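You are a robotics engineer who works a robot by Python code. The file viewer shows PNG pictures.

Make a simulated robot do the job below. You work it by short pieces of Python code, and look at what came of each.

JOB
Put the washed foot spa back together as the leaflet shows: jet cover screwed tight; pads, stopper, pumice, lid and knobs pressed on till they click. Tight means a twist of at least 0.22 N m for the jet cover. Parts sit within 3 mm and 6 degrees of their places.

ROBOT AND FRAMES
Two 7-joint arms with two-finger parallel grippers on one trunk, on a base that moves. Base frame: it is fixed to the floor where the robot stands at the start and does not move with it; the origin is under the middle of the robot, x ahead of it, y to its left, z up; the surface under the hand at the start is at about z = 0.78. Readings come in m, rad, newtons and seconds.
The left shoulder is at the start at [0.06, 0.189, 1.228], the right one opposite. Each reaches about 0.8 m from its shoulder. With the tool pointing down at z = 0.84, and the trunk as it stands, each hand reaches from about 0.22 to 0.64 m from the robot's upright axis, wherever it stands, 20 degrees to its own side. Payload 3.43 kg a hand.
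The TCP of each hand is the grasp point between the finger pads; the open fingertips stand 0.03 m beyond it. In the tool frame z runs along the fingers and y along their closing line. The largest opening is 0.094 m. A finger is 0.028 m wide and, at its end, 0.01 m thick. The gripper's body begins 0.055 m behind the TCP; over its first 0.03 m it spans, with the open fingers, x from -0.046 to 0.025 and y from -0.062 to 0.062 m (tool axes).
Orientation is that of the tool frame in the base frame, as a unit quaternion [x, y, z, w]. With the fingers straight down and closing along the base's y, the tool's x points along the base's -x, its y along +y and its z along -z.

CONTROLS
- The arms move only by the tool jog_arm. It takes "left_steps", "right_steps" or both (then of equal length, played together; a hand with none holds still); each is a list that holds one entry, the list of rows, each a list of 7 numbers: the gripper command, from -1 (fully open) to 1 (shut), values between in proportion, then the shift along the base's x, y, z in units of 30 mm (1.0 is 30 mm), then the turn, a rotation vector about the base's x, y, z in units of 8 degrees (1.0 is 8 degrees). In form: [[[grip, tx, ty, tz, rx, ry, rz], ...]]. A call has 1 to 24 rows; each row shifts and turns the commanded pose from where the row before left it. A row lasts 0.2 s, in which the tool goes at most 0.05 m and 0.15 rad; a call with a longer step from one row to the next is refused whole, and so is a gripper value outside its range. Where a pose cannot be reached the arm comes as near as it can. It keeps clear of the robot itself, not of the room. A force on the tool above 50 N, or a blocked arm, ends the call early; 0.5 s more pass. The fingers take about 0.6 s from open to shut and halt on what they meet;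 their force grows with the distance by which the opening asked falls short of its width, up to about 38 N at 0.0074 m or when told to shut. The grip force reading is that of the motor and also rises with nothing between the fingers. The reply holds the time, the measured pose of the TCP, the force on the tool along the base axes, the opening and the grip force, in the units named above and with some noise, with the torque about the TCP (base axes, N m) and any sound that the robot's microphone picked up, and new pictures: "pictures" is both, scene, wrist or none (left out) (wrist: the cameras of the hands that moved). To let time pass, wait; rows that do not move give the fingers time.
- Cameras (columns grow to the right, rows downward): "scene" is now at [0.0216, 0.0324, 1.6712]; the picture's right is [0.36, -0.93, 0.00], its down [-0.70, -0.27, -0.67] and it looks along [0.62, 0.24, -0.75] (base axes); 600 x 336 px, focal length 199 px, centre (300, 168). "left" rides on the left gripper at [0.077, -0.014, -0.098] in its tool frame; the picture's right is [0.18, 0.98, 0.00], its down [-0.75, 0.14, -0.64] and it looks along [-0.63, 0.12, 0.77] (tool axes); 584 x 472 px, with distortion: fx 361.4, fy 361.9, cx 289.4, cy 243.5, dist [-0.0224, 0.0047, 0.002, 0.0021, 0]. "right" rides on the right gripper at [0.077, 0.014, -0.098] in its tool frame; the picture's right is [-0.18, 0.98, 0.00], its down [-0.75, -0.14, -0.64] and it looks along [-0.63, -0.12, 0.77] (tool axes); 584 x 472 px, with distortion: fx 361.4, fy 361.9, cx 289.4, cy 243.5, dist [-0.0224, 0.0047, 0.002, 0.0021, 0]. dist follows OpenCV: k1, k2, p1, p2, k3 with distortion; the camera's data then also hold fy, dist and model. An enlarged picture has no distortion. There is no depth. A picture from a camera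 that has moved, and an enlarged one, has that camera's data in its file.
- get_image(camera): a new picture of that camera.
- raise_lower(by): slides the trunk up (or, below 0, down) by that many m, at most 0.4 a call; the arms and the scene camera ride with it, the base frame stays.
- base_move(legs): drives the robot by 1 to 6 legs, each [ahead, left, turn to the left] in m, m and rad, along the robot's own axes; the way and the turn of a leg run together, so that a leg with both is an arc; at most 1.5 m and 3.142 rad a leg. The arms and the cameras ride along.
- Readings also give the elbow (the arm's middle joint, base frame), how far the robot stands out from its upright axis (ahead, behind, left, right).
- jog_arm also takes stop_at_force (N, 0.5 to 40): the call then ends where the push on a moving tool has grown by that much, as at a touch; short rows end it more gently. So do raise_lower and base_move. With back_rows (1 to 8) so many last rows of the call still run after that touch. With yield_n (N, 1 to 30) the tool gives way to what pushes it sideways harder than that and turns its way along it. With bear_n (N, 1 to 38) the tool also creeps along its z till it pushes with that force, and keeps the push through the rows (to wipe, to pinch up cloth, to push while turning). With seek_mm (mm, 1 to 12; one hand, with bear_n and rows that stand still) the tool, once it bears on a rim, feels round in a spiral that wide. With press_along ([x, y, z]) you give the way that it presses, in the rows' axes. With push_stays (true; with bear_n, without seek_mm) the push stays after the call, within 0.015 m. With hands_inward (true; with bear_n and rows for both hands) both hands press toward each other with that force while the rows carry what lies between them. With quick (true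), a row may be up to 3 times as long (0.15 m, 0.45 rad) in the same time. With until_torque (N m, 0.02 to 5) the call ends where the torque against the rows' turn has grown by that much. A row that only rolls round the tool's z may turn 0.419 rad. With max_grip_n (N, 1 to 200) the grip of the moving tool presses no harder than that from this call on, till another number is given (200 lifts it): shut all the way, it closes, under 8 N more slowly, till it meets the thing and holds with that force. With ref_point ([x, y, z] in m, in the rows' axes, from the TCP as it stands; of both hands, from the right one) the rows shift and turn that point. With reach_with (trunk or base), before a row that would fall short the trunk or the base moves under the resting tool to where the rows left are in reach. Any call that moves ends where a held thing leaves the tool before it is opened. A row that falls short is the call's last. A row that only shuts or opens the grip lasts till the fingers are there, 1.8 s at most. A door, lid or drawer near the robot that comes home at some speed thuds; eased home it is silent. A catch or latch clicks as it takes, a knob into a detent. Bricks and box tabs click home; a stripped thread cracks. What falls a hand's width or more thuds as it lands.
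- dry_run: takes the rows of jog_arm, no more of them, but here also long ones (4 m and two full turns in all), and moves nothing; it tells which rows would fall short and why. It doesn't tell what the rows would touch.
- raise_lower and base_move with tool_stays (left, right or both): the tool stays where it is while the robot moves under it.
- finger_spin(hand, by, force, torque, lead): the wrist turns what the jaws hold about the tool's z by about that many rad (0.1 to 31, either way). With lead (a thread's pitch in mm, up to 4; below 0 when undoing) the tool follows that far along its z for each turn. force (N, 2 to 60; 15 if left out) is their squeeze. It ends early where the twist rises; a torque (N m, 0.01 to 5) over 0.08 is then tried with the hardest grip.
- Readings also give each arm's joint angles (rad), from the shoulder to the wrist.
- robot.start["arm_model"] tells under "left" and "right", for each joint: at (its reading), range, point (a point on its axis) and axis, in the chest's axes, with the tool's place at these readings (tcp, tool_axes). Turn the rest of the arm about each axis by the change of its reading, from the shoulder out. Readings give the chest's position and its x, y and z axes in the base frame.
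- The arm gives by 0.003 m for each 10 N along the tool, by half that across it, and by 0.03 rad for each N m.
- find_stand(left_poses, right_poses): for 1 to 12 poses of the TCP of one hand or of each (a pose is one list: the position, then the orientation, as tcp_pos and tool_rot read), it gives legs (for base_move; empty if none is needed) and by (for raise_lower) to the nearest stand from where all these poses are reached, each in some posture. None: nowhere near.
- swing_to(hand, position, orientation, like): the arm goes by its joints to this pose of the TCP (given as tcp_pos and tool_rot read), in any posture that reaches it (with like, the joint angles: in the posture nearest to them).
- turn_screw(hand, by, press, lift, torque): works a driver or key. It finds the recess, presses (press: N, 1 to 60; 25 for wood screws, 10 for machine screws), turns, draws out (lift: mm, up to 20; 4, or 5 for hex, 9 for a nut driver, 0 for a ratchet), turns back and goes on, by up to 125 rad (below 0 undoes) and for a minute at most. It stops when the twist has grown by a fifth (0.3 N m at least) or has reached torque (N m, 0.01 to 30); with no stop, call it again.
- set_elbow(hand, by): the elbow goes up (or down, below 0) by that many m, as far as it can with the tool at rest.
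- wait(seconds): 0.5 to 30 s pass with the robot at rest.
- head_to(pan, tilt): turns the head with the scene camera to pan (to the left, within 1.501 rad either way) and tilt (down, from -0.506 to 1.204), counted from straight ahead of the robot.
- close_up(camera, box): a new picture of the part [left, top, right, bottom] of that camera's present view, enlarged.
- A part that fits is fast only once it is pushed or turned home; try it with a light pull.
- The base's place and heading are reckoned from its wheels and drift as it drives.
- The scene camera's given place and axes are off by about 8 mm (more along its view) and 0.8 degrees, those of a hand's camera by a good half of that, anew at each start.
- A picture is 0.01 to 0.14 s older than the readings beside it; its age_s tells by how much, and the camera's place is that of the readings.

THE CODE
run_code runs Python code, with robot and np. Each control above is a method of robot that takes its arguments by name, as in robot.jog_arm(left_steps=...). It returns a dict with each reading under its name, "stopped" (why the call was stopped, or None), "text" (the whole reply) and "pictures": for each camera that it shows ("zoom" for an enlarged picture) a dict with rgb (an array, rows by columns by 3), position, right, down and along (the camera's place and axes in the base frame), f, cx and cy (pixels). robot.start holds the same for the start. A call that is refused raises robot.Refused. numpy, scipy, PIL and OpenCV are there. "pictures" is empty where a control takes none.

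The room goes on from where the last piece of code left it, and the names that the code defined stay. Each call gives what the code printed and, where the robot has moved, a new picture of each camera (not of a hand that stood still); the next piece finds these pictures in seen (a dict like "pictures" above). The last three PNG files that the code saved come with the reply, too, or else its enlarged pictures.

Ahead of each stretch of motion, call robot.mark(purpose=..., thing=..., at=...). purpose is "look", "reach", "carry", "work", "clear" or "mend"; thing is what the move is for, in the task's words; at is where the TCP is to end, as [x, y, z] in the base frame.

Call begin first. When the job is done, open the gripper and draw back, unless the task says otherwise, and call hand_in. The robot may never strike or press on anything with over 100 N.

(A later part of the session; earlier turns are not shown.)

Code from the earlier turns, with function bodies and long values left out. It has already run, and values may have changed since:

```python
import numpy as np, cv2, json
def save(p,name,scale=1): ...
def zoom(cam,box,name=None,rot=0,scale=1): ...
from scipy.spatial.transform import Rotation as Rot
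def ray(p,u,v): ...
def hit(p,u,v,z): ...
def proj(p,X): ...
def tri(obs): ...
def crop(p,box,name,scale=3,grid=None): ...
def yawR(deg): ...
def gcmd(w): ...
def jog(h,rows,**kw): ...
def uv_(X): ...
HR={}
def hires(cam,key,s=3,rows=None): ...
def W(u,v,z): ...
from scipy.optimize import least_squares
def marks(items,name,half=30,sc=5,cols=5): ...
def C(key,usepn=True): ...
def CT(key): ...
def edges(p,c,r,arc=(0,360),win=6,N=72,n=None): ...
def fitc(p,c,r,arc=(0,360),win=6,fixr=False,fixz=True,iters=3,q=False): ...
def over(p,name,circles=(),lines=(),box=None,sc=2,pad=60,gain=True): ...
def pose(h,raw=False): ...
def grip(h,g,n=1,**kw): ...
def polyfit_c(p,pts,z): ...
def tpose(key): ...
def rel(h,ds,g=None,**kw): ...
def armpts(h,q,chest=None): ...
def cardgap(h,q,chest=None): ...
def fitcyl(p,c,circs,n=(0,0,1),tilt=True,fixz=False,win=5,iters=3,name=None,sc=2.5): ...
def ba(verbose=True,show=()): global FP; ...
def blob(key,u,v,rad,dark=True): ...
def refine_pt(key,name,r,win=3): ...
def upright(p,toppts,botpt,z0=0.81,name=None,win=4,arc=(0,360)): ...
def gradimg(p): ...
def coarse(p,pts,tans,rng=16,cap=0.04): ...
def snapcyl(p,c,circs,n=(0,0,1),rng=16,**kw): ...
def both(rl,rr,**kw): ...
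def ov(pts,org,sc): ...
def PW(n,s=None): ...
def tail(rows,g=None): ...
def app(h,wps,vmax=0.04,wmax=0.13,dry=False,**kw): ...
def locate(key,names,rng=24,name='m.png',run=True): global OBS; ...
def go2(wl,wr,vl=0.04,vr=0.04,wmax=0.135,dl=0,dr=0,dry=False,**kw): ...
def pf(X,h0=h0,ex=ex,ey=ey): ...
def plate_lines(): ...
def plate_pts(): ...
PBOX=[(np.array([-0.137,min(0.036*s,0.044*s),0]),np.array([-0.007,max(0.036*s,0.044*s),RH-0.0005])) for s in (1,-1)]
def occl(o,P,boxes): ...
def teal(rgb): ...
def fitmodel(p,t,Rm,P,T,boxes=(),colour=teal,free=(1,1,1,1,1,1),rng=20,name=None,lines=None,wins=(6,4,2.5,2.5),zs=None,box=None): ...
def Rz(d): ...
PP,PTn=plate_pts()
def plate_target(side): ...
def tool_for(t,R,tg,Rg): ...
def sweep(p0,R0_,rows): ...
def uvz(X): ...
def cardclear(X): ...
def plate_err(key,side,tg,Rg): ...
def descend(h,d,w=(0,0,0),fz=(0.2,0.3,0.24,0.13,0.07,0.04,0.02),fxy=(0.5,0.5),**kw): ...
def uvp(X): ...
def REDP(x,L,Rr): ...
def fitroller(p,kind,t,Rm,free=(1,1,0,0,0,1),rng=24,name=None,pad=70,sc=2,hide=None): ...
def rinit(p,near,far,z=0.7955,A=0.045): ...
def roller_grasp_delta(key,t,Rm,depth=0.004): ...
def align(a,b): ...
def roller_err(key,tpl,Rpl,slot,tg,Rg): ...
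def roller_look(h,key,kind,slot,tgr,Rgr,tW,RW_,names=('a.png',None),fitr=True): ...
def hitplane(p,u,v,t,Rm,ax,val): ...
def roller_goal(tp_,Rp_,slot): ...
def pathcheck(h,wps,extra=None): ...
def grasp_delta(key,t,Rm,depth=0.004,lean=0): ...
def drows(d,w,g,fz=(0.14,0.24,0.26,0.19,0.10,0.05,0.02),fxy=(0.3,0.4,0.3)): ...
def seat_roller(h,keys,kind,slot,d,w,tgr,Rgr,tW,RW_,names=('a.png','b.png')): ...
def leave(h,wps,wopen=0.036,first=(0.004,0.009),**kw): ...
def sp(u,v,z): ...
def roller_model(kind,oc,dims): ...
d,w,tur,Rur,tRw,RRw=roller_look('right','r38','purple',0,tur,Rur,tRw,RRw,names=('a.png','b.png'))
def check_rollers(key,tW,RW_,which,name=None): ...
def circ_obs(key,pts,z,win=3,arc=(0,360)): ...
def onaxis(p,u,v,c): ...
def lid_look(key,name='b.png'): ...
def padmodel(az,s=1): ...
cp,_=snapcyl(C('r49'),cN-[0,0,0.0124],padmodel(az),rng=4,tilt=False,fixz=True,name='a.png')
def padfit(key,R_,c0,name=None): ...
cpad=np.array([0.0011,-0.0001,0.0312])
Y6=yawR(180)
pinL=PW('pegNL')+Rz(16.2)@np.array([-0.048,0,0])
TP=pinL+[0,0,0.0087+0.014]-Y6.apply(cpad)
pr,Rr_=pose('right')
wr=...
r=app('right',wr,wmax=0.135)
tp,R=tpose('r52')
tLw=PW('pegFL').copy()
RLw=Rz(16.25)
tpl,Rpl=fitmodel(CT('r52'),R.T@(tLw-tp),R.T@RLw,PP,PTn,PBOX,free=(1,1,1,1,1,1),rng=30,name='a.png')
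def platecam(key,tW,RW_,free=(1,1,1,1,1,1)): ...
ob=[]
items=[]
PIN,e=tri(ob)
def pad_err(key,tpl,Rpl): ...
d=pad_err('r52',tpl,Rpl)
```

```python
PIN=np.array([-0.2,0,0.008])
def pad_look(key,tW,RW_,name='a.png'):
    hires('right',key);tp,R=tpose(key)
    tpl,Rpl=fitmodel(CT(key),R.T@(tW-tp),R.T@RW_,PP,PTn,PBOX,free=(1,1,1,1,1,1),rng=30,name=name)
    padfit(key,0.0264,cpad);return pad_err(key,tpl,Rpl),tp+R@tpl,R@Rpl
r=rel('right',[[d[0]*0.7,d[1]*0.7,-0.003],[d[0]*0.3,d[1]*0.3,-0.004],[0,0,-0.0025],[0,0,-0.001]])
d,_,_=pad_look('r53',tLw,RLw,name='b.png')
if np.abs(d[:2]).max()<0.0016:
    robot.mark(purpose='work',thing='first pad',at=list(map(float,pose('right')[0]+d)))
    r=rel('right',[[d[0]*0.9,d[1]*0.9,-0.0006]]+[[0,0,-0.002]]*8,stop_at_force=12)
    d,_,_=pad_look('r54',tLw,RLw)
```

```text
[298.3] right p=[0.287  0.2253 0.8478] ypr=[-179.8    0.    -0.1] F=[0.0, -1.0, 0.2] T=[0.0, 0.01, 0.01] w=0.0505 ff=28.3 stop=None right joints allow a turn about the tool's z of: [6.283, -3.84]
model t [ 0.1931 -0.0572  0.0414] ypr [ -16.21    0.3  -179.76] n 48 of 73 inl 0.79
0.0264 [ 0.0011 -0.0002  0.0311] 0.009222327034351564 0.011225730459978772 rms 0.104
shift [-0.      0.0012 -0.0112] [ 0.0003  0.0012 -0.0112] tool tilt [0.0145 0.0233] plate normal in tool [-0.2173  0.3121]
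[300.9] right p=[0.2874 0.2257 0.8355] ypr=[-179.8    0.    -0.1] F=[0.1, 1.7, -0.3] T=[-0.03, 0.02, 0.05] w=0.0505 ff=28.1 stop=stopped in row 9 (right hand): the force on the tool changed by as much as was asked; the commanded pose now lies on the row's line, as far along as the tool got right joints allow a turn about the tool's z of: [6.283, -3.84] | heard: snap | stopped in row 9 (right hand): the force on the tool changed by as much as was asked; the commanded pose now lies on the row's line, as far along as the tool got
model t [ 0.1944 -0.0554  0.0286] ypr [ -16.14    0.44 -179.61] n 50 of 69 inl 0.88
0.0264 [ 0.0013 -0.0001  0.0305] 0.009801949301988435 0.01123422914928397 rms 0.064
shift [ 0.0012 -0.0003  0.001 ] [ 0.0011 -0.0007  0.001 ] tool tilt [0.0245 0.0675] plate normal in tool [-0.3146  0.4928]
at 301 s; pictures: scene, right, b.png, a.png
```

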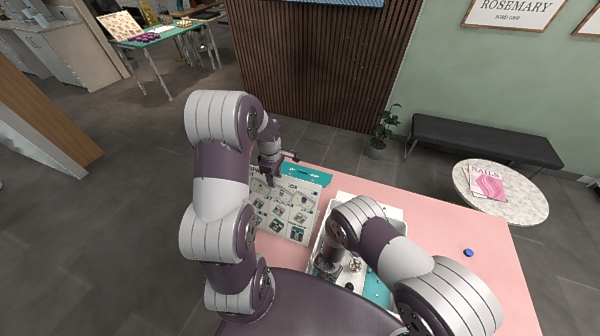

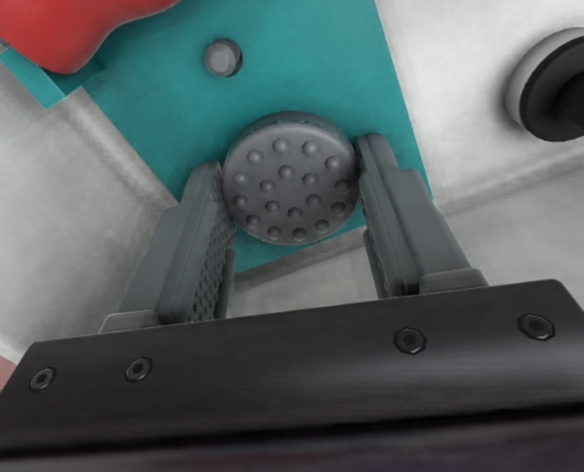

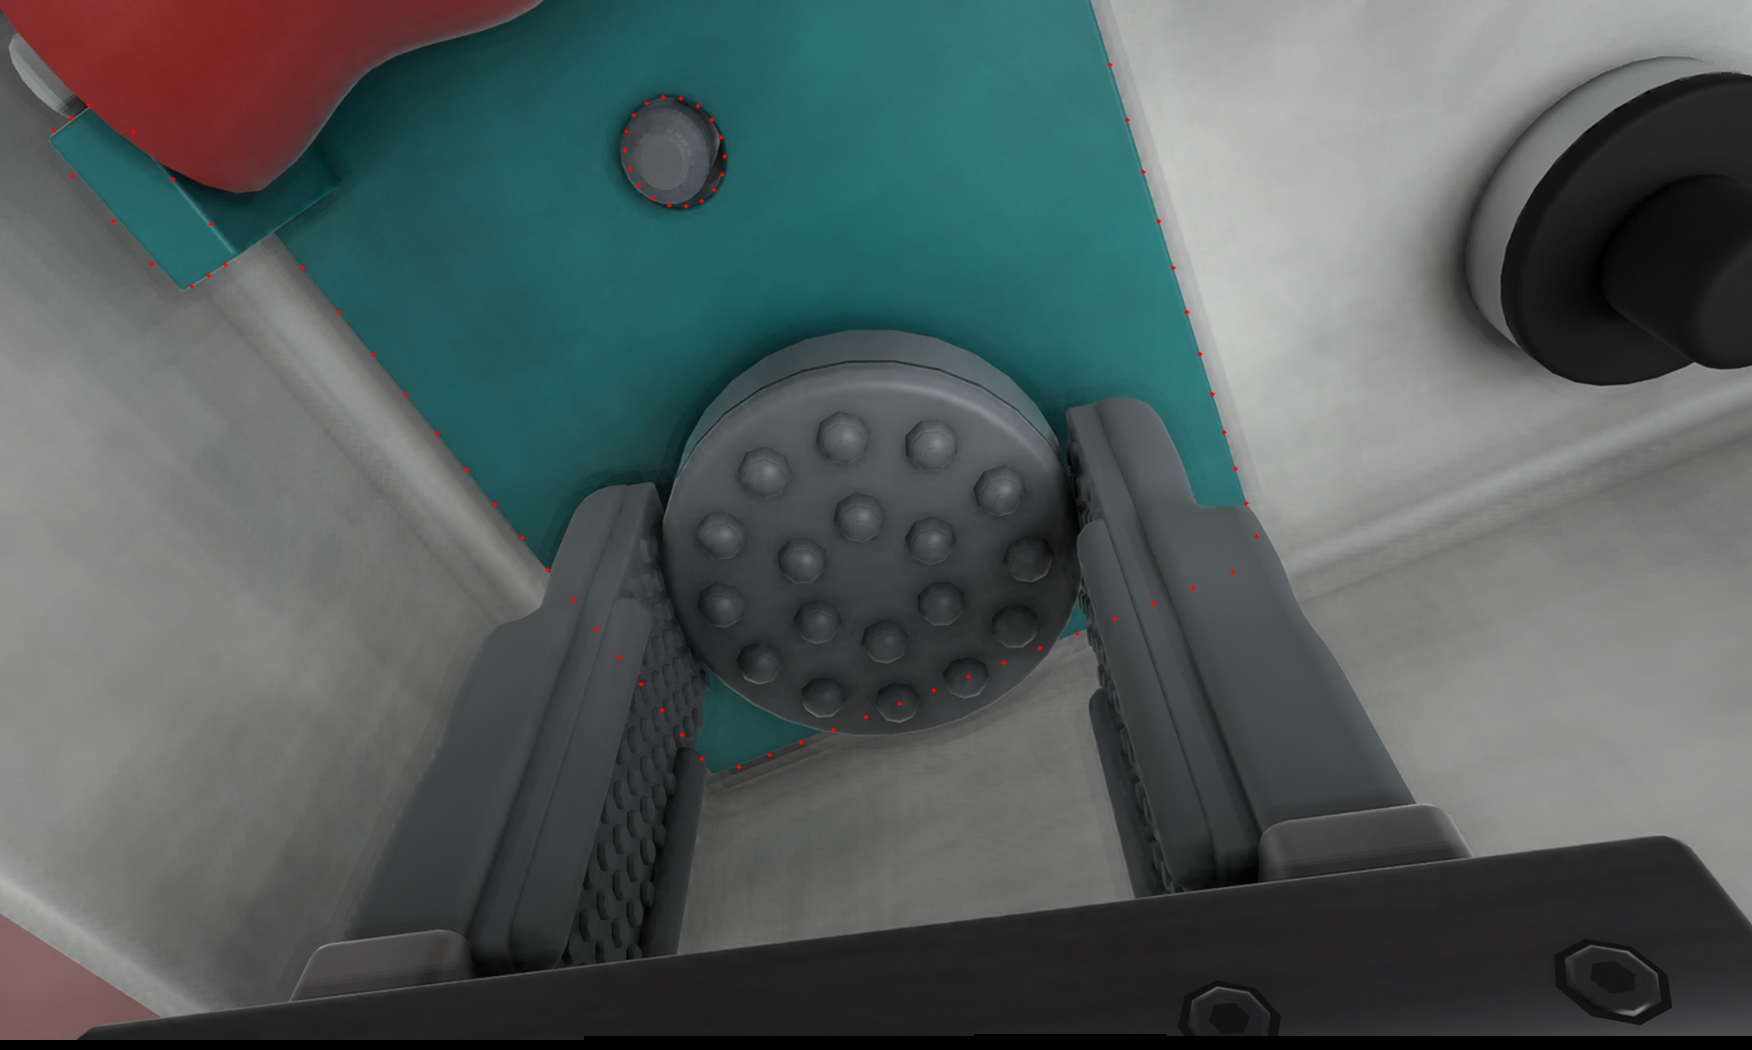

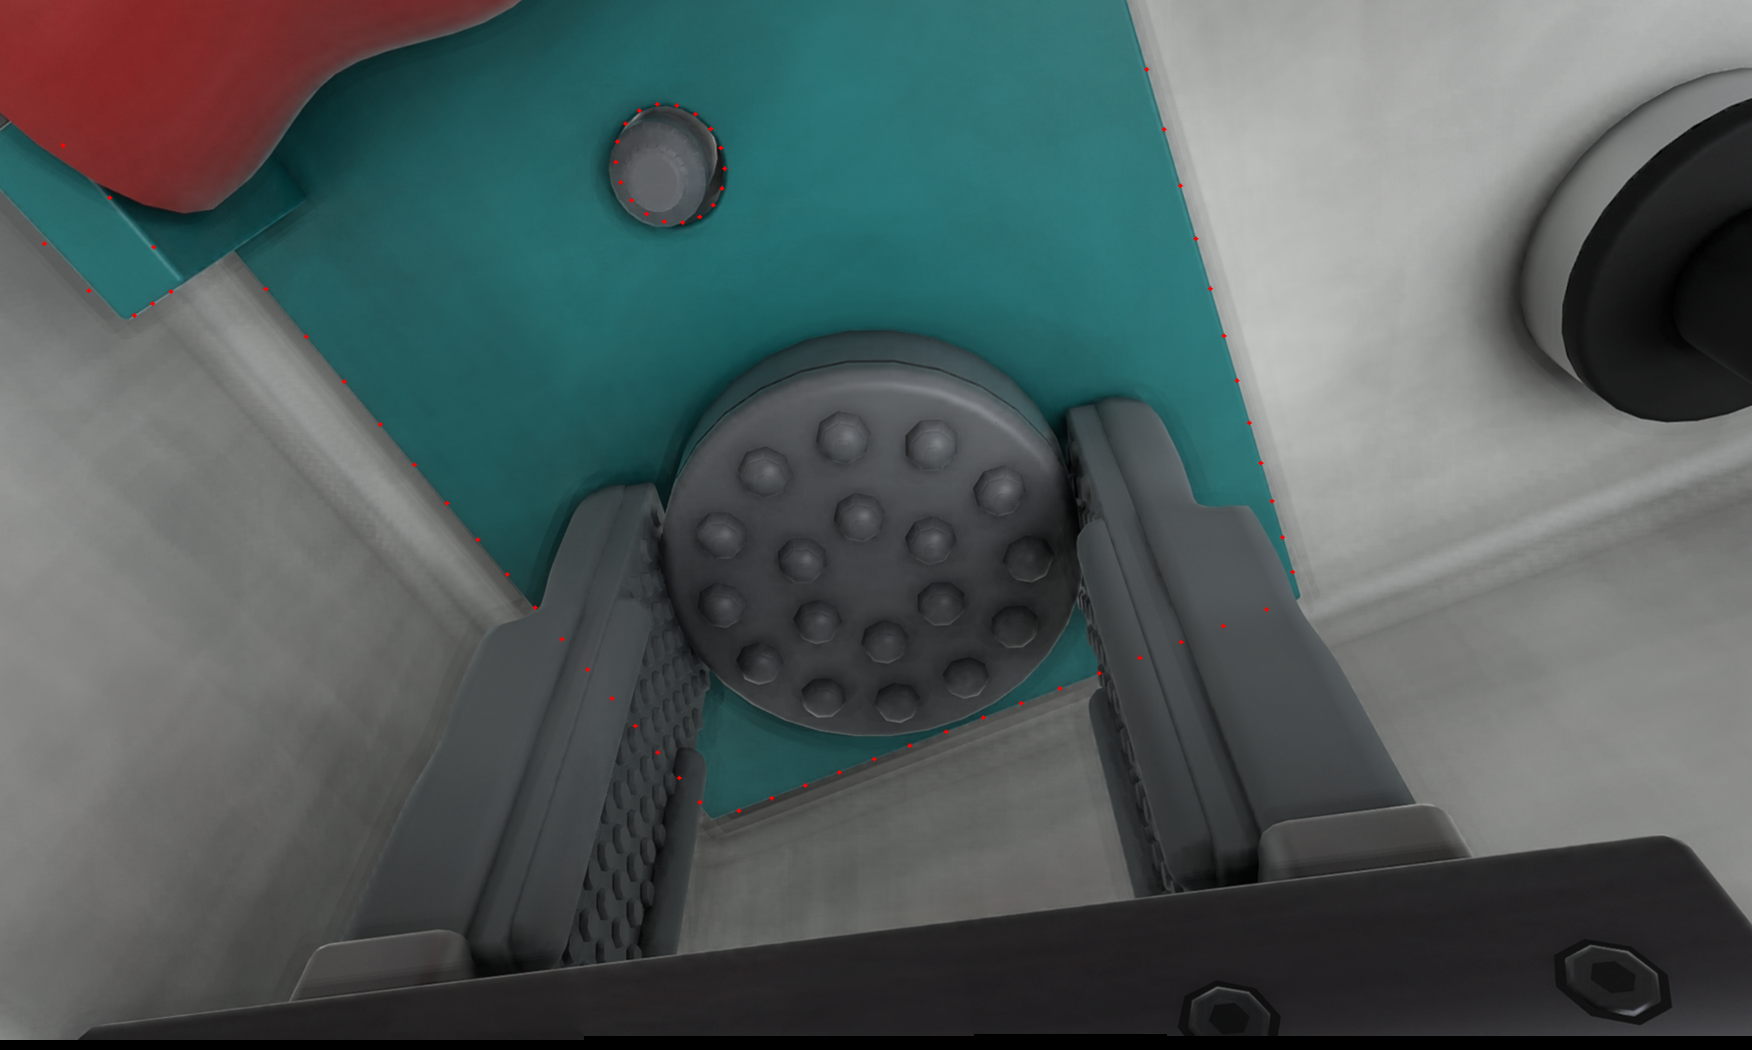

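```python
p=C('r49');c,_=polyfit_c(p,[(1111,606),(1074,635),(1058,672),(1067,707),(1096,730),(1138,738)],0.7907);pd1=c;print(uvp(pd1),_)
pr,Rr_=pose('right')
wr=[(pr+[0,0,0.05],Rr_,gcmd(0.06)),(W(0.345,0.115,0.935),yawR(175),gcmd(0.062)),(W(0.343,-0.02,0.94),yawR(148),gcmd(0.066)),(W(0.325,-0.17,0.932),yawR(119),None),(pd1+[0,0,0.09],yawR(115),gcmd(0.066))]
robot.mark(purpose='clear',thing='first pad',at=list(map(float,wr[0][0])))
rows=leave('right',wr,wopen=0.06,first=(0.006,),wmax=0.135)
hires('right','r55');crop(HR['r55'],(500,200,1300,900),'b.png',scale=1)
robot.mark(purpose='reach',thing='second pad',at=list(map(float,pd1+[0,0,0.02])))
r=jog('right',rows);print(r['right_joint angles'])
hires('right','r56');save(HR['r56'],'c.png');tp,R=tpose('r56')
c0=R.T@(pd1-[0,0,0.0117]-tp);c0,_=snapcyl(CT('r56'),c0,[(0.0264,0,(-50,50)),(0.0264,-0.0094,(-50,50)),(0.0261,-0.0112,(100,260))],rng=30,tilt=False,fixz=True)
c0=padfit('r56',0.0264,c0,name='a.png');print(tp+R@c0,uvp(tp+R@c0))
```

```text
[ 0.3166 -0.1861  0.7907] 0.01939670472569603
[301.4] right p=[0.2874 0.2258 0.8355] ypr=[-179.7    0.     0. ] F=[-1.9, 0.5, 0.7] T=[-0.01, -0.01, -0.02] w=0.0596 ff=0.1 stop=None right joints allow a turn about the tool's z of: [6.283, -3.84]
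[305.7] right p=[ 0.3548 -0.0909  0.8821] ypr=[115.2   0.1   0.2] F=[-0.1, 0.1, 0.2] T=[0.0, 0.0, 0.03] w=0.0656 ff=0.0 stop=None right joints allow a turn about the tool's z of: [6.283, -3.491]
[0.62, -0.033, 1.553, 1.618, -0.599, 0.003, -1.735]
coarse 5 -7 0.038
cyl [0.0018 0.0014 0.1026] tilt deg [0. 0.] inl 0.99 91
0.0264 [0.0013 0.0013 0.1038] 0.00985190466228395 0.011207165510327582 rms 0.067
a.png box [668, 109, 1088, 545] sc 2.20
[ 0.3551 -0.0918  0.7778] [ 0.3157 -0.1867  0.7778]
at 306 s; pictures: scene, right, b.png, c.png, a.png
```

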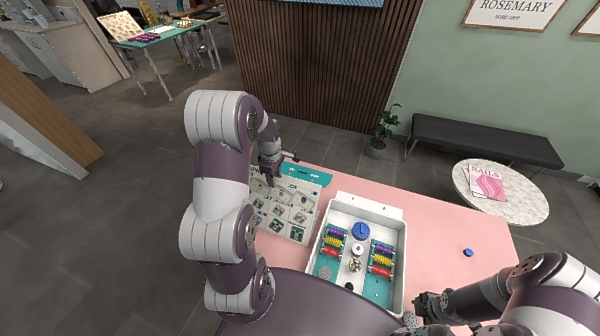

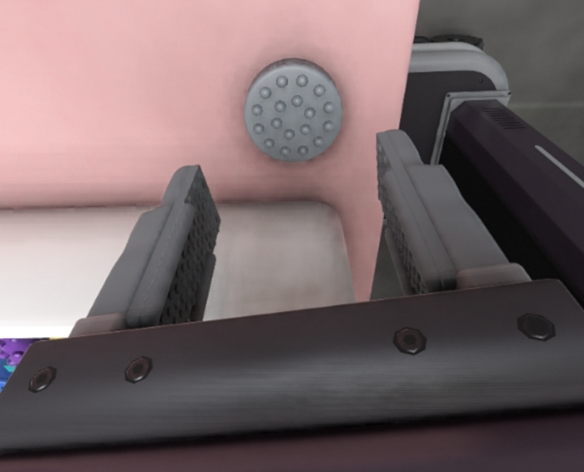

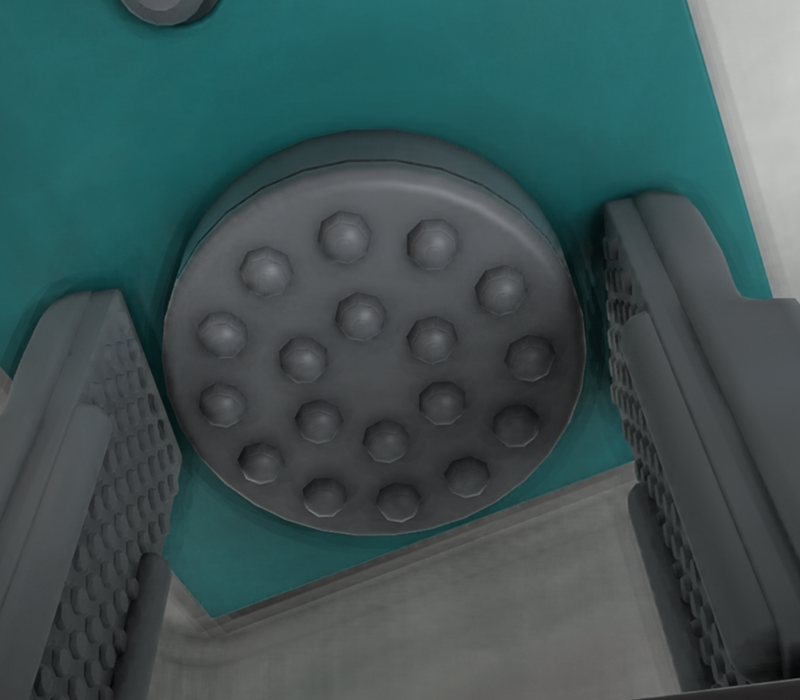

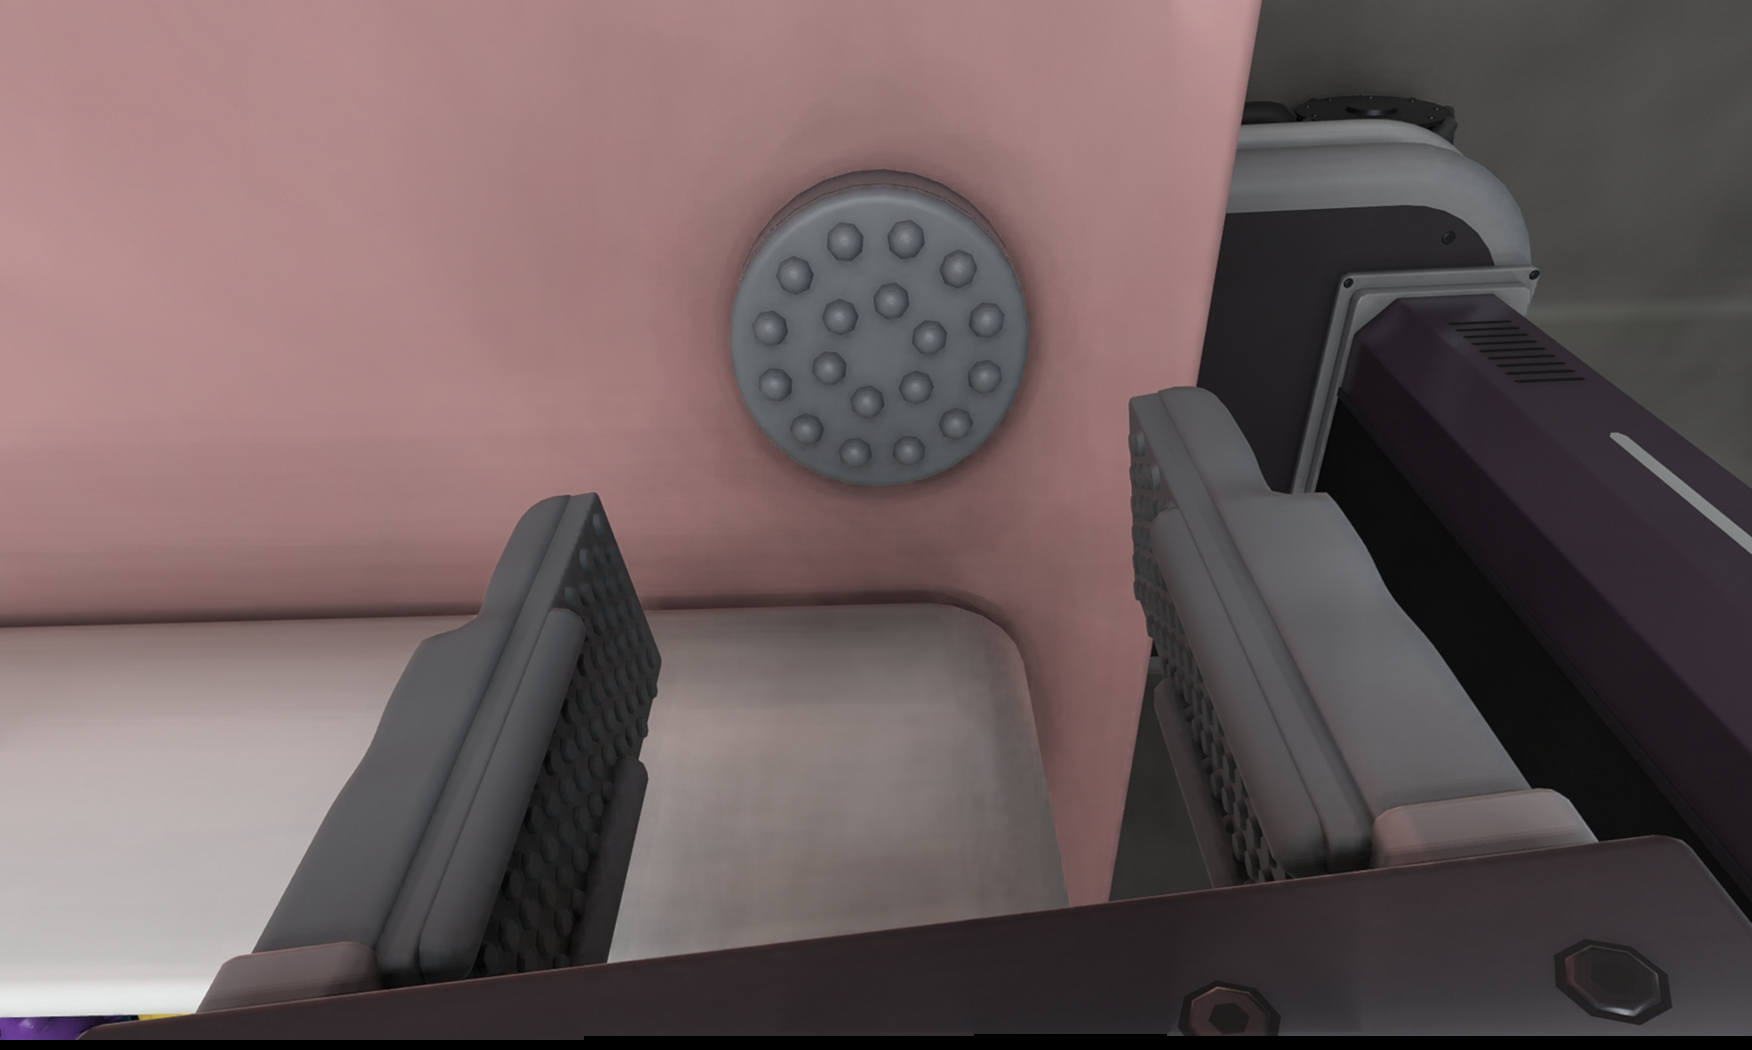

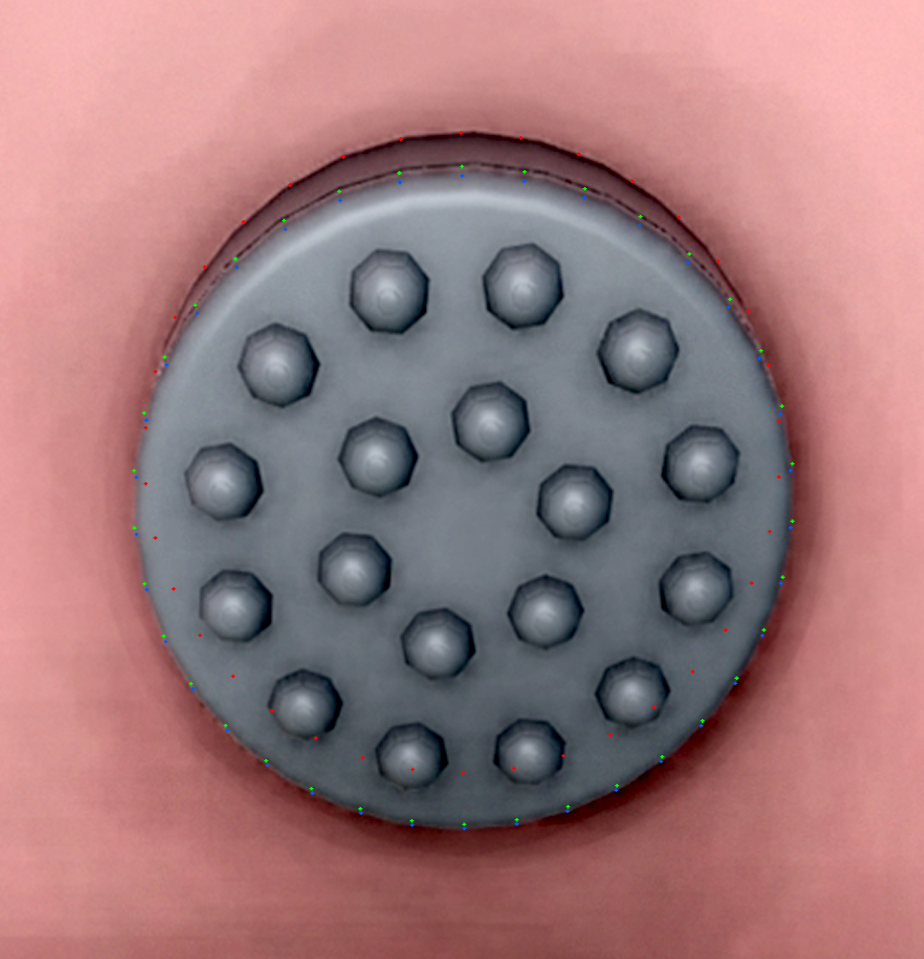

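```python
cp=tp+R@c0;G=cp+[0,0,0.0336];dr=G-tp;wr_=np.degrees(Rot.from_matrix(yawR(114).as_matrix()@R.T).as_rotvec());print(dr,wr_)
r=jog('right',drows(dr,wr_,gcmd(0.064),(0.14,0.24,0.26,0.18,0.10,0.05,0.02,0.01)))
hires('right','r57');tp,R=tpose('r57')
c0,_=snapcyl(CT('r57'),R.T@(cp-tp),[(0.0264,0,(-50,50)),(0.0264,-0.0094,(-50,50)),(0.0261,-0.0112,(100,260))],rng=20,tilt=False)
c0=padfit('r57',0.0264,c0);assert np.abs(c0[:2]).max()<0.003 and 0.0303<c0[2]<0.035 and abs(r['right_force'][2])<3
tRw=PW('pegFR').copy();tRw[2]=0.8063;RRw=Rz(15.8);pinR=PW('pegNR')+RRw@np.array([-0.048,0,0]);pinR[2]=0.8063
robot.mark(purpose='carry',thing='second pad',at=list(map(float,pinR+[0,0,0.032])))
r=grip('right',1.0,n=2,max_grip_n=30)
hires('right','r58');cpad=padfit('r58',0.0264,[c0[0],0,c0[2]],name='b.png')
Y7=yawR(172);TP=pinR+[0,0,0.008+0.014]-Y7.apply(cpad);pr,Rr_=pose('right')
wr=[(pr+[0,0,0.07],Rr_,None),(W(0.322,-0.182,0.93),yawR(122),None),(W(0.338,-0.12,0.94),yawR(147),None),(W(0.344,-0.066,0.928),yawR(170),None),(TP+[0,0,0.04],Y7,None),(TP,Y7,None)]
r=app('right',wr,wmax=0.135);print(r['right_joint angles'])
d,_,_=pad_look('r59',tRw,RRw)
```

```text
[-0.0009 -0.0021 -0.0702] [ 0.1651 -0.1693 -1.1172]
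[307.7] right p=[ 0.3538 -0.0922  0.8108] ypr=[113.8   0.   -0.2] F=[0.2, 0.2, 0.6] T=[0.01, 0.05, 0.02] w=0.0644 ff=0.1 stop=None right joints allow a turn about the tool's z of: [5.411, -0.698]
coarse -3 6 0.038
cyl [-0.001  -0.0008  0.0332] tilt deg [0. 0.] inl 0.96 92
0.0264 [ 0.0004 -0.0005  0.0317] 0.009725983578512943 0.01121694616489485 rms 0.082
[308.7] right p=[ 0.3535 -0.0919  0.8112] ypr=[113.8  -0.1  -0.1] F=[0.0, 0.1, 0.2] T=[0.01, -0.01, 0.03] w=0.051 ff=29.0 stop=None right joints allow a turn about the tool's z of: [5.411, -0.698]
0.0264 [ 0.0008 -0.0001  0.0318] 0.009884303918462088 0.011202777002263109 rms 0.093
b.png box [602, 269, 1143, 792] sc 2.10
[312.0] right p=[0.3442 0.0342 0.8595] ypr=[171.7   0.2  -0. ] F=[-0.8, 0.6, 1.3] T=[0.01, -0.01, 0.01] w=0.051 ff=28.4 stop=None right joints allow a turn about the tool's z of: [5.934, -0.873]
[-0.065, 0.209, 1.417, 1.672, -0.003, -0.164, -2.637]
model t [ 0.1817 -0.0808  0.0531] ypr [-23.85  -0.12 179.34] n 49 of 77 inl 0.86
0.0264 [ 0.0007 -0.0002  0.0321] 0.009847802491105924 0.011216940399981046 rms 0.077
shift [-0.002   0.0001 -0.0208] [-0.0019  0.0007 -0.0208] tool tilt [0.1765 0.1495] plate normal in tool [-0.1539 -0.6535]
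at 312 s; pictures: scene, right, b.png, a.png
```

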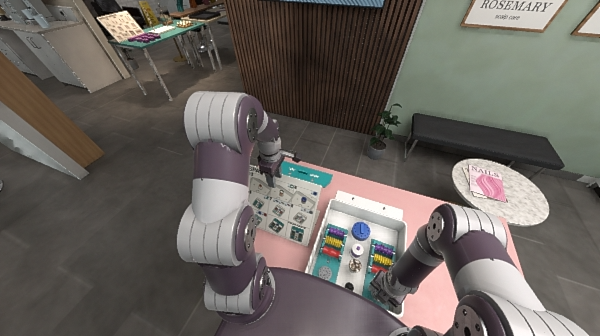

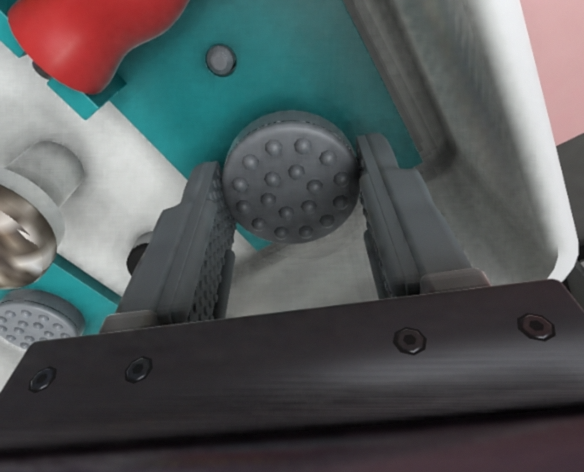

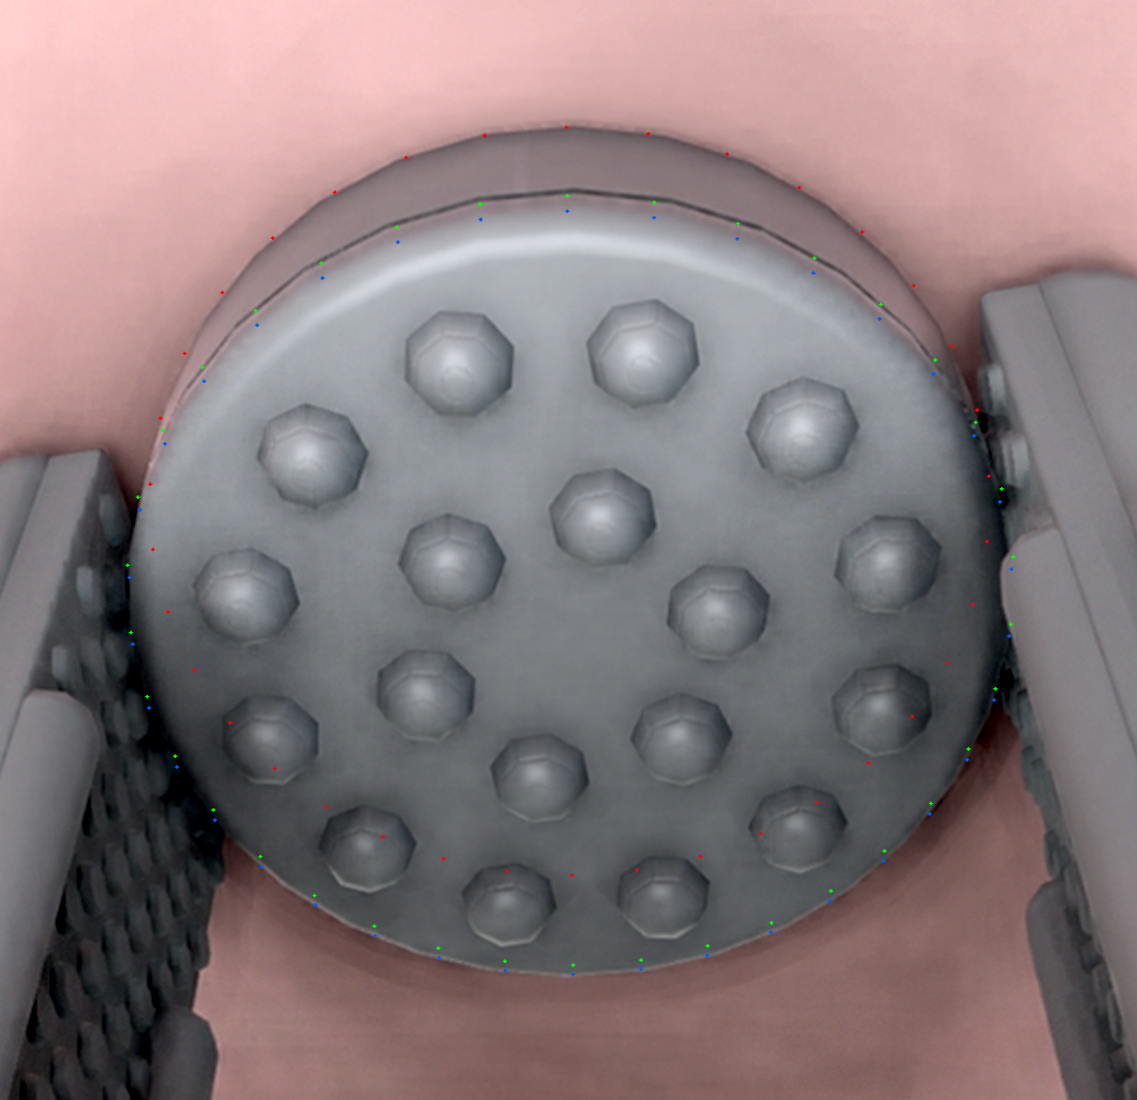

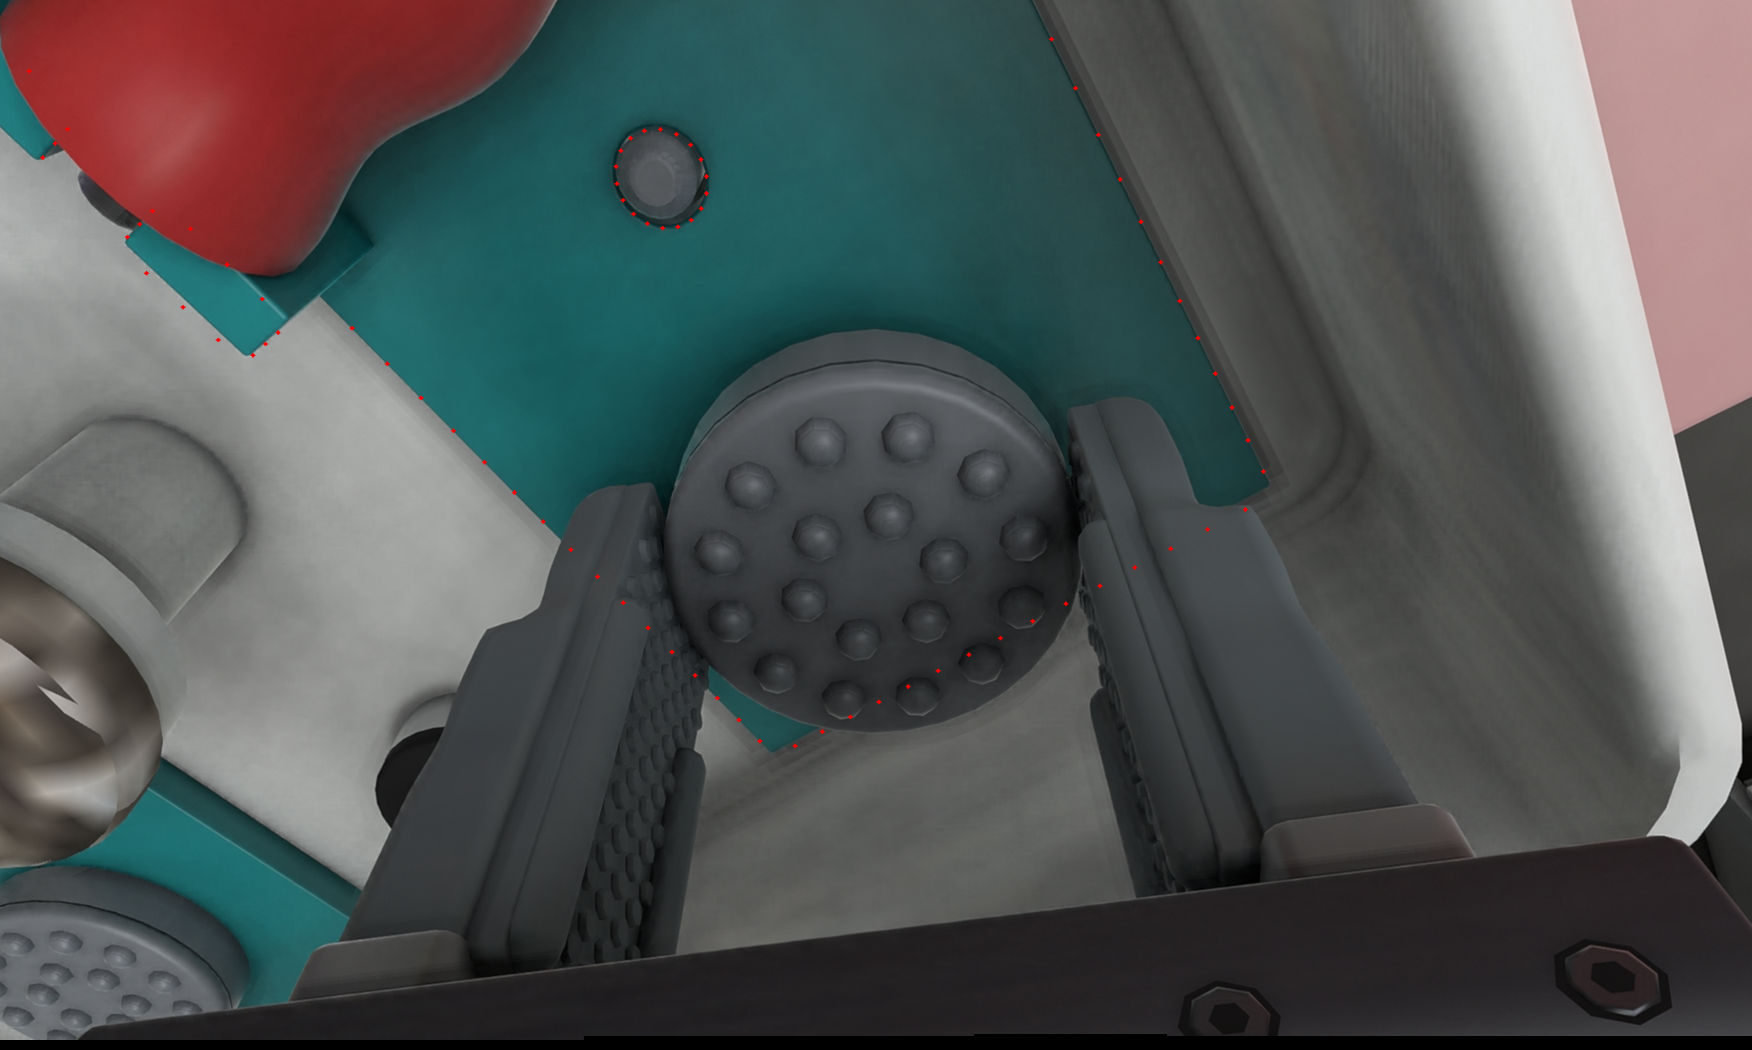

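```python
def pad_look(key,tW,RW_,name='a.png',new=True):
    if new: hires('right',key)
    tp,R=tpose(key)
    tpl,Rpl=fitmodel(CT(key),R.T@(tW-tp),R.T@RW_,PP,PTn,PBOX,free=(1,1,1,0,0,1),rng=30,name=name)
    return pad_err(key,tpl,Rpl),tp+R@tpl,R@Rpl
cp2_=cpad.copy();cpad=np.array([0.0011,-0.0001,0.0312]);print('seated first pad:');dref,_,_=pad_look('r54',tLw,RLw,None,new=False);cpad=cp2_
d,_,_=pad_look('r59',tRw,RRw,None,new=False)
r=rel('right',[[d[0]*0.6,d[1]*0.6,-0.003],[d[0]*0.25,d[1]*0.25,-0.004],[0,0,-0.0022],[0,0,-0.001]])
d,_,_=pad_look('r60',tRw,RRw,name=None)
if np.abs(d[:2]).max()<0.002:
    robot.mark(purpose='work',thing='second pad',at=list(map(float,pose('right')[0]+d)))
    r=rel('right',[[d[0]*0.85,d[1]*0.85,-0.0006]]+[[0,0,-0.002]]*8,stop_at_force=12)
    d,_,_=pad_look('r61',tRw,RRw)
```

```text
seated first pad:
model t [ 0.1942 -0.0556  0.0299] ypr [-16.21  -0.04 179.94] n 43 of 69 inl 0.86
shift [ 0.0011 -0.0003  0.0014] [ 0.001  -0.0006  0.0014] tool tilt [0.0245 0.0675] plate normal in tool [ 0.0246 -0.0675]
model t [ 0.1817 -0.081   0.0538] ypr [-23.91  -0.21 179.9 ] n 47 of 77 inl 0.79
shift [-0.0018  0.0002 -0.0213] [-0.0017  0.0007 -0.0213] tool tilt [0.1765 0.1495] plate normal in tool [ 0.1536 -0.1729]
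[313.0] right p=[0.3438 0.0342 0.8491] ypr=[171.7   0.1  -0. ] F=[-0.2, -0.2, -0.7] T=[0.01, -0.01, 0.0] w=0.051 ff=29.0 stop=None right joints allow a turn about the tool's z of: [5.76, -0.524]
model t [ 0.1833 -0.081   0.0426] ypr [ -23.87   -0.01 -180.  ] n 47 of 73 inl 0.85
shift [-0.0005 -0.     -0.0107] [-0.0004  0.0001 -0.0107] tool tilt [0.007  0.0004] plate normal in tool [ 0.0069 -0.0014]
[315.6] right p=[0.3422 0.0358 0.8365] ypr=[171.9   0.1  -0. ] F=[0.0, 0.1, 2.8] T=[0.03, 0.01, -0.04] w=0.051 ff=28.9 stop=stopped in row 9 (right hand): the force on the tool changed by as much as was asked; the commanded pose now lies on the row's line, as far along as the tool got right joints allow a turn about the tool's z of: [5.585, -0.524] | heard: snap | stopped in row 9 (right hand): the force on the tool changed by as much as was asked; the commanded pose now lies on the row's line, as far along as the tool got
model t [ 0.1844 -0.0813  0.0323] ypr [-24.05  -0.2  179.94] n 48 of 69 inl 0.75
shift [ 0.0009 -0.0005  0.0002] [ 0.0007 -0.0007  0.0002] tool tilt [0.1719 0.1111] plate normal in tool [ 0.1542 -0.1346]
at 316 s; pictures: scene, right, a.png
```

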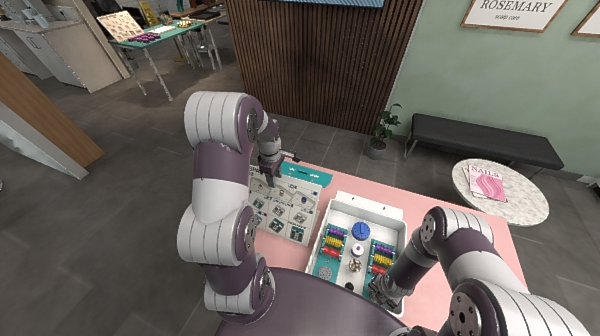

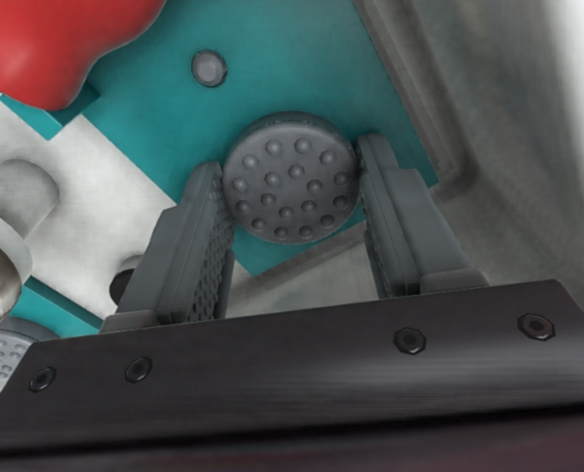

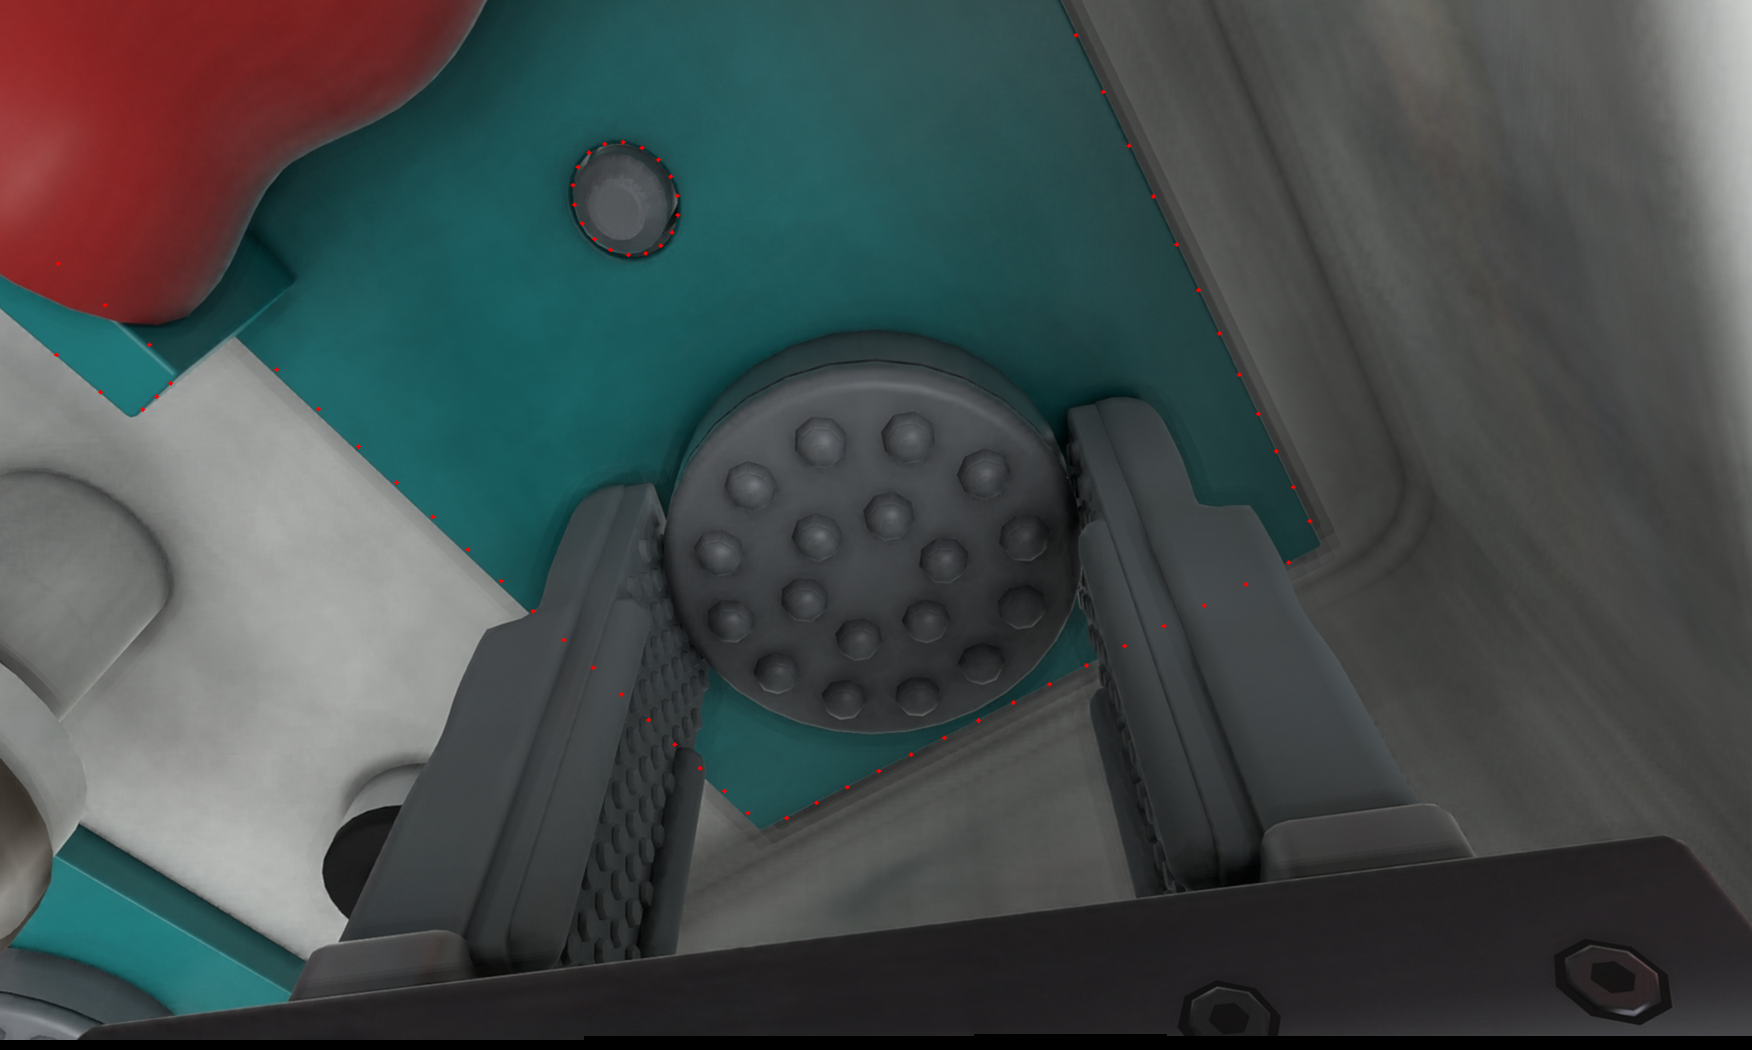

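```python
z=zoom('scene',[262,200,322,248],name='a.png',scale=2)
print([ (k,HR[k]['cam'],HR[k]['stand']) for k in HR if k[0]=='l' or k[0]=='s'][:30])
cen=W(0.46,0.33,0.835)
for k in HR:
    p=C(k);uv=proj(p,cen)[0];dd=np.linalg.norm(cen-p['position'])
    if (cen-p['position'])@p['along']>0 and 100<uv[0]<1650 and 50<uv[1]<900 and uv_(p['position'])[0]<0.45: print(k,np.round(uv),round(dd,3))
```

```text
[('l1', 'left', 1), ('s1', 'scene', 1), ('l2', 'left', 1), ('l3', 'left', 1), ('l4', 'left', 1), ('l5', 'left', 1), ('l6', 'left', 1), ('l7', 'left', 1), ('l8', 'left', 1), ('l9', 'left', 1), ('l10', 'left', 1), ('l11', 'left', 1), ('l12', 'left', 2), ('l13', 'left', 2), ('l14', 'left', 2), ('l15', 'left', 2), ('l16', 'left', 2), ('l17', 'left', 2), ('l18', 'left', 2), ('l19', 'left', 2), ('l20', 'left', 2), ('s30', 'scene', 3), ('l21', 'left', 3), ('l22', 'left', 3), ('l23', 'left', 3), ('s31', 'scene', 3), ('l24', 'left', 3), ('l25', 'left', 3), ('l26', 'left', 3), ('l27', 'left', 3)]
l1 [711. 860.] 0.569
l19 [1364.  779.] 0.24
s30 [911. 781.] 0.873
s31 [910. 781.] 0.874
s32 [910. 781.] 0.875
s33 [868. 683.] 0.925
s34 [870. 684.] 0.923
at 316 s; pictures: a.png
```

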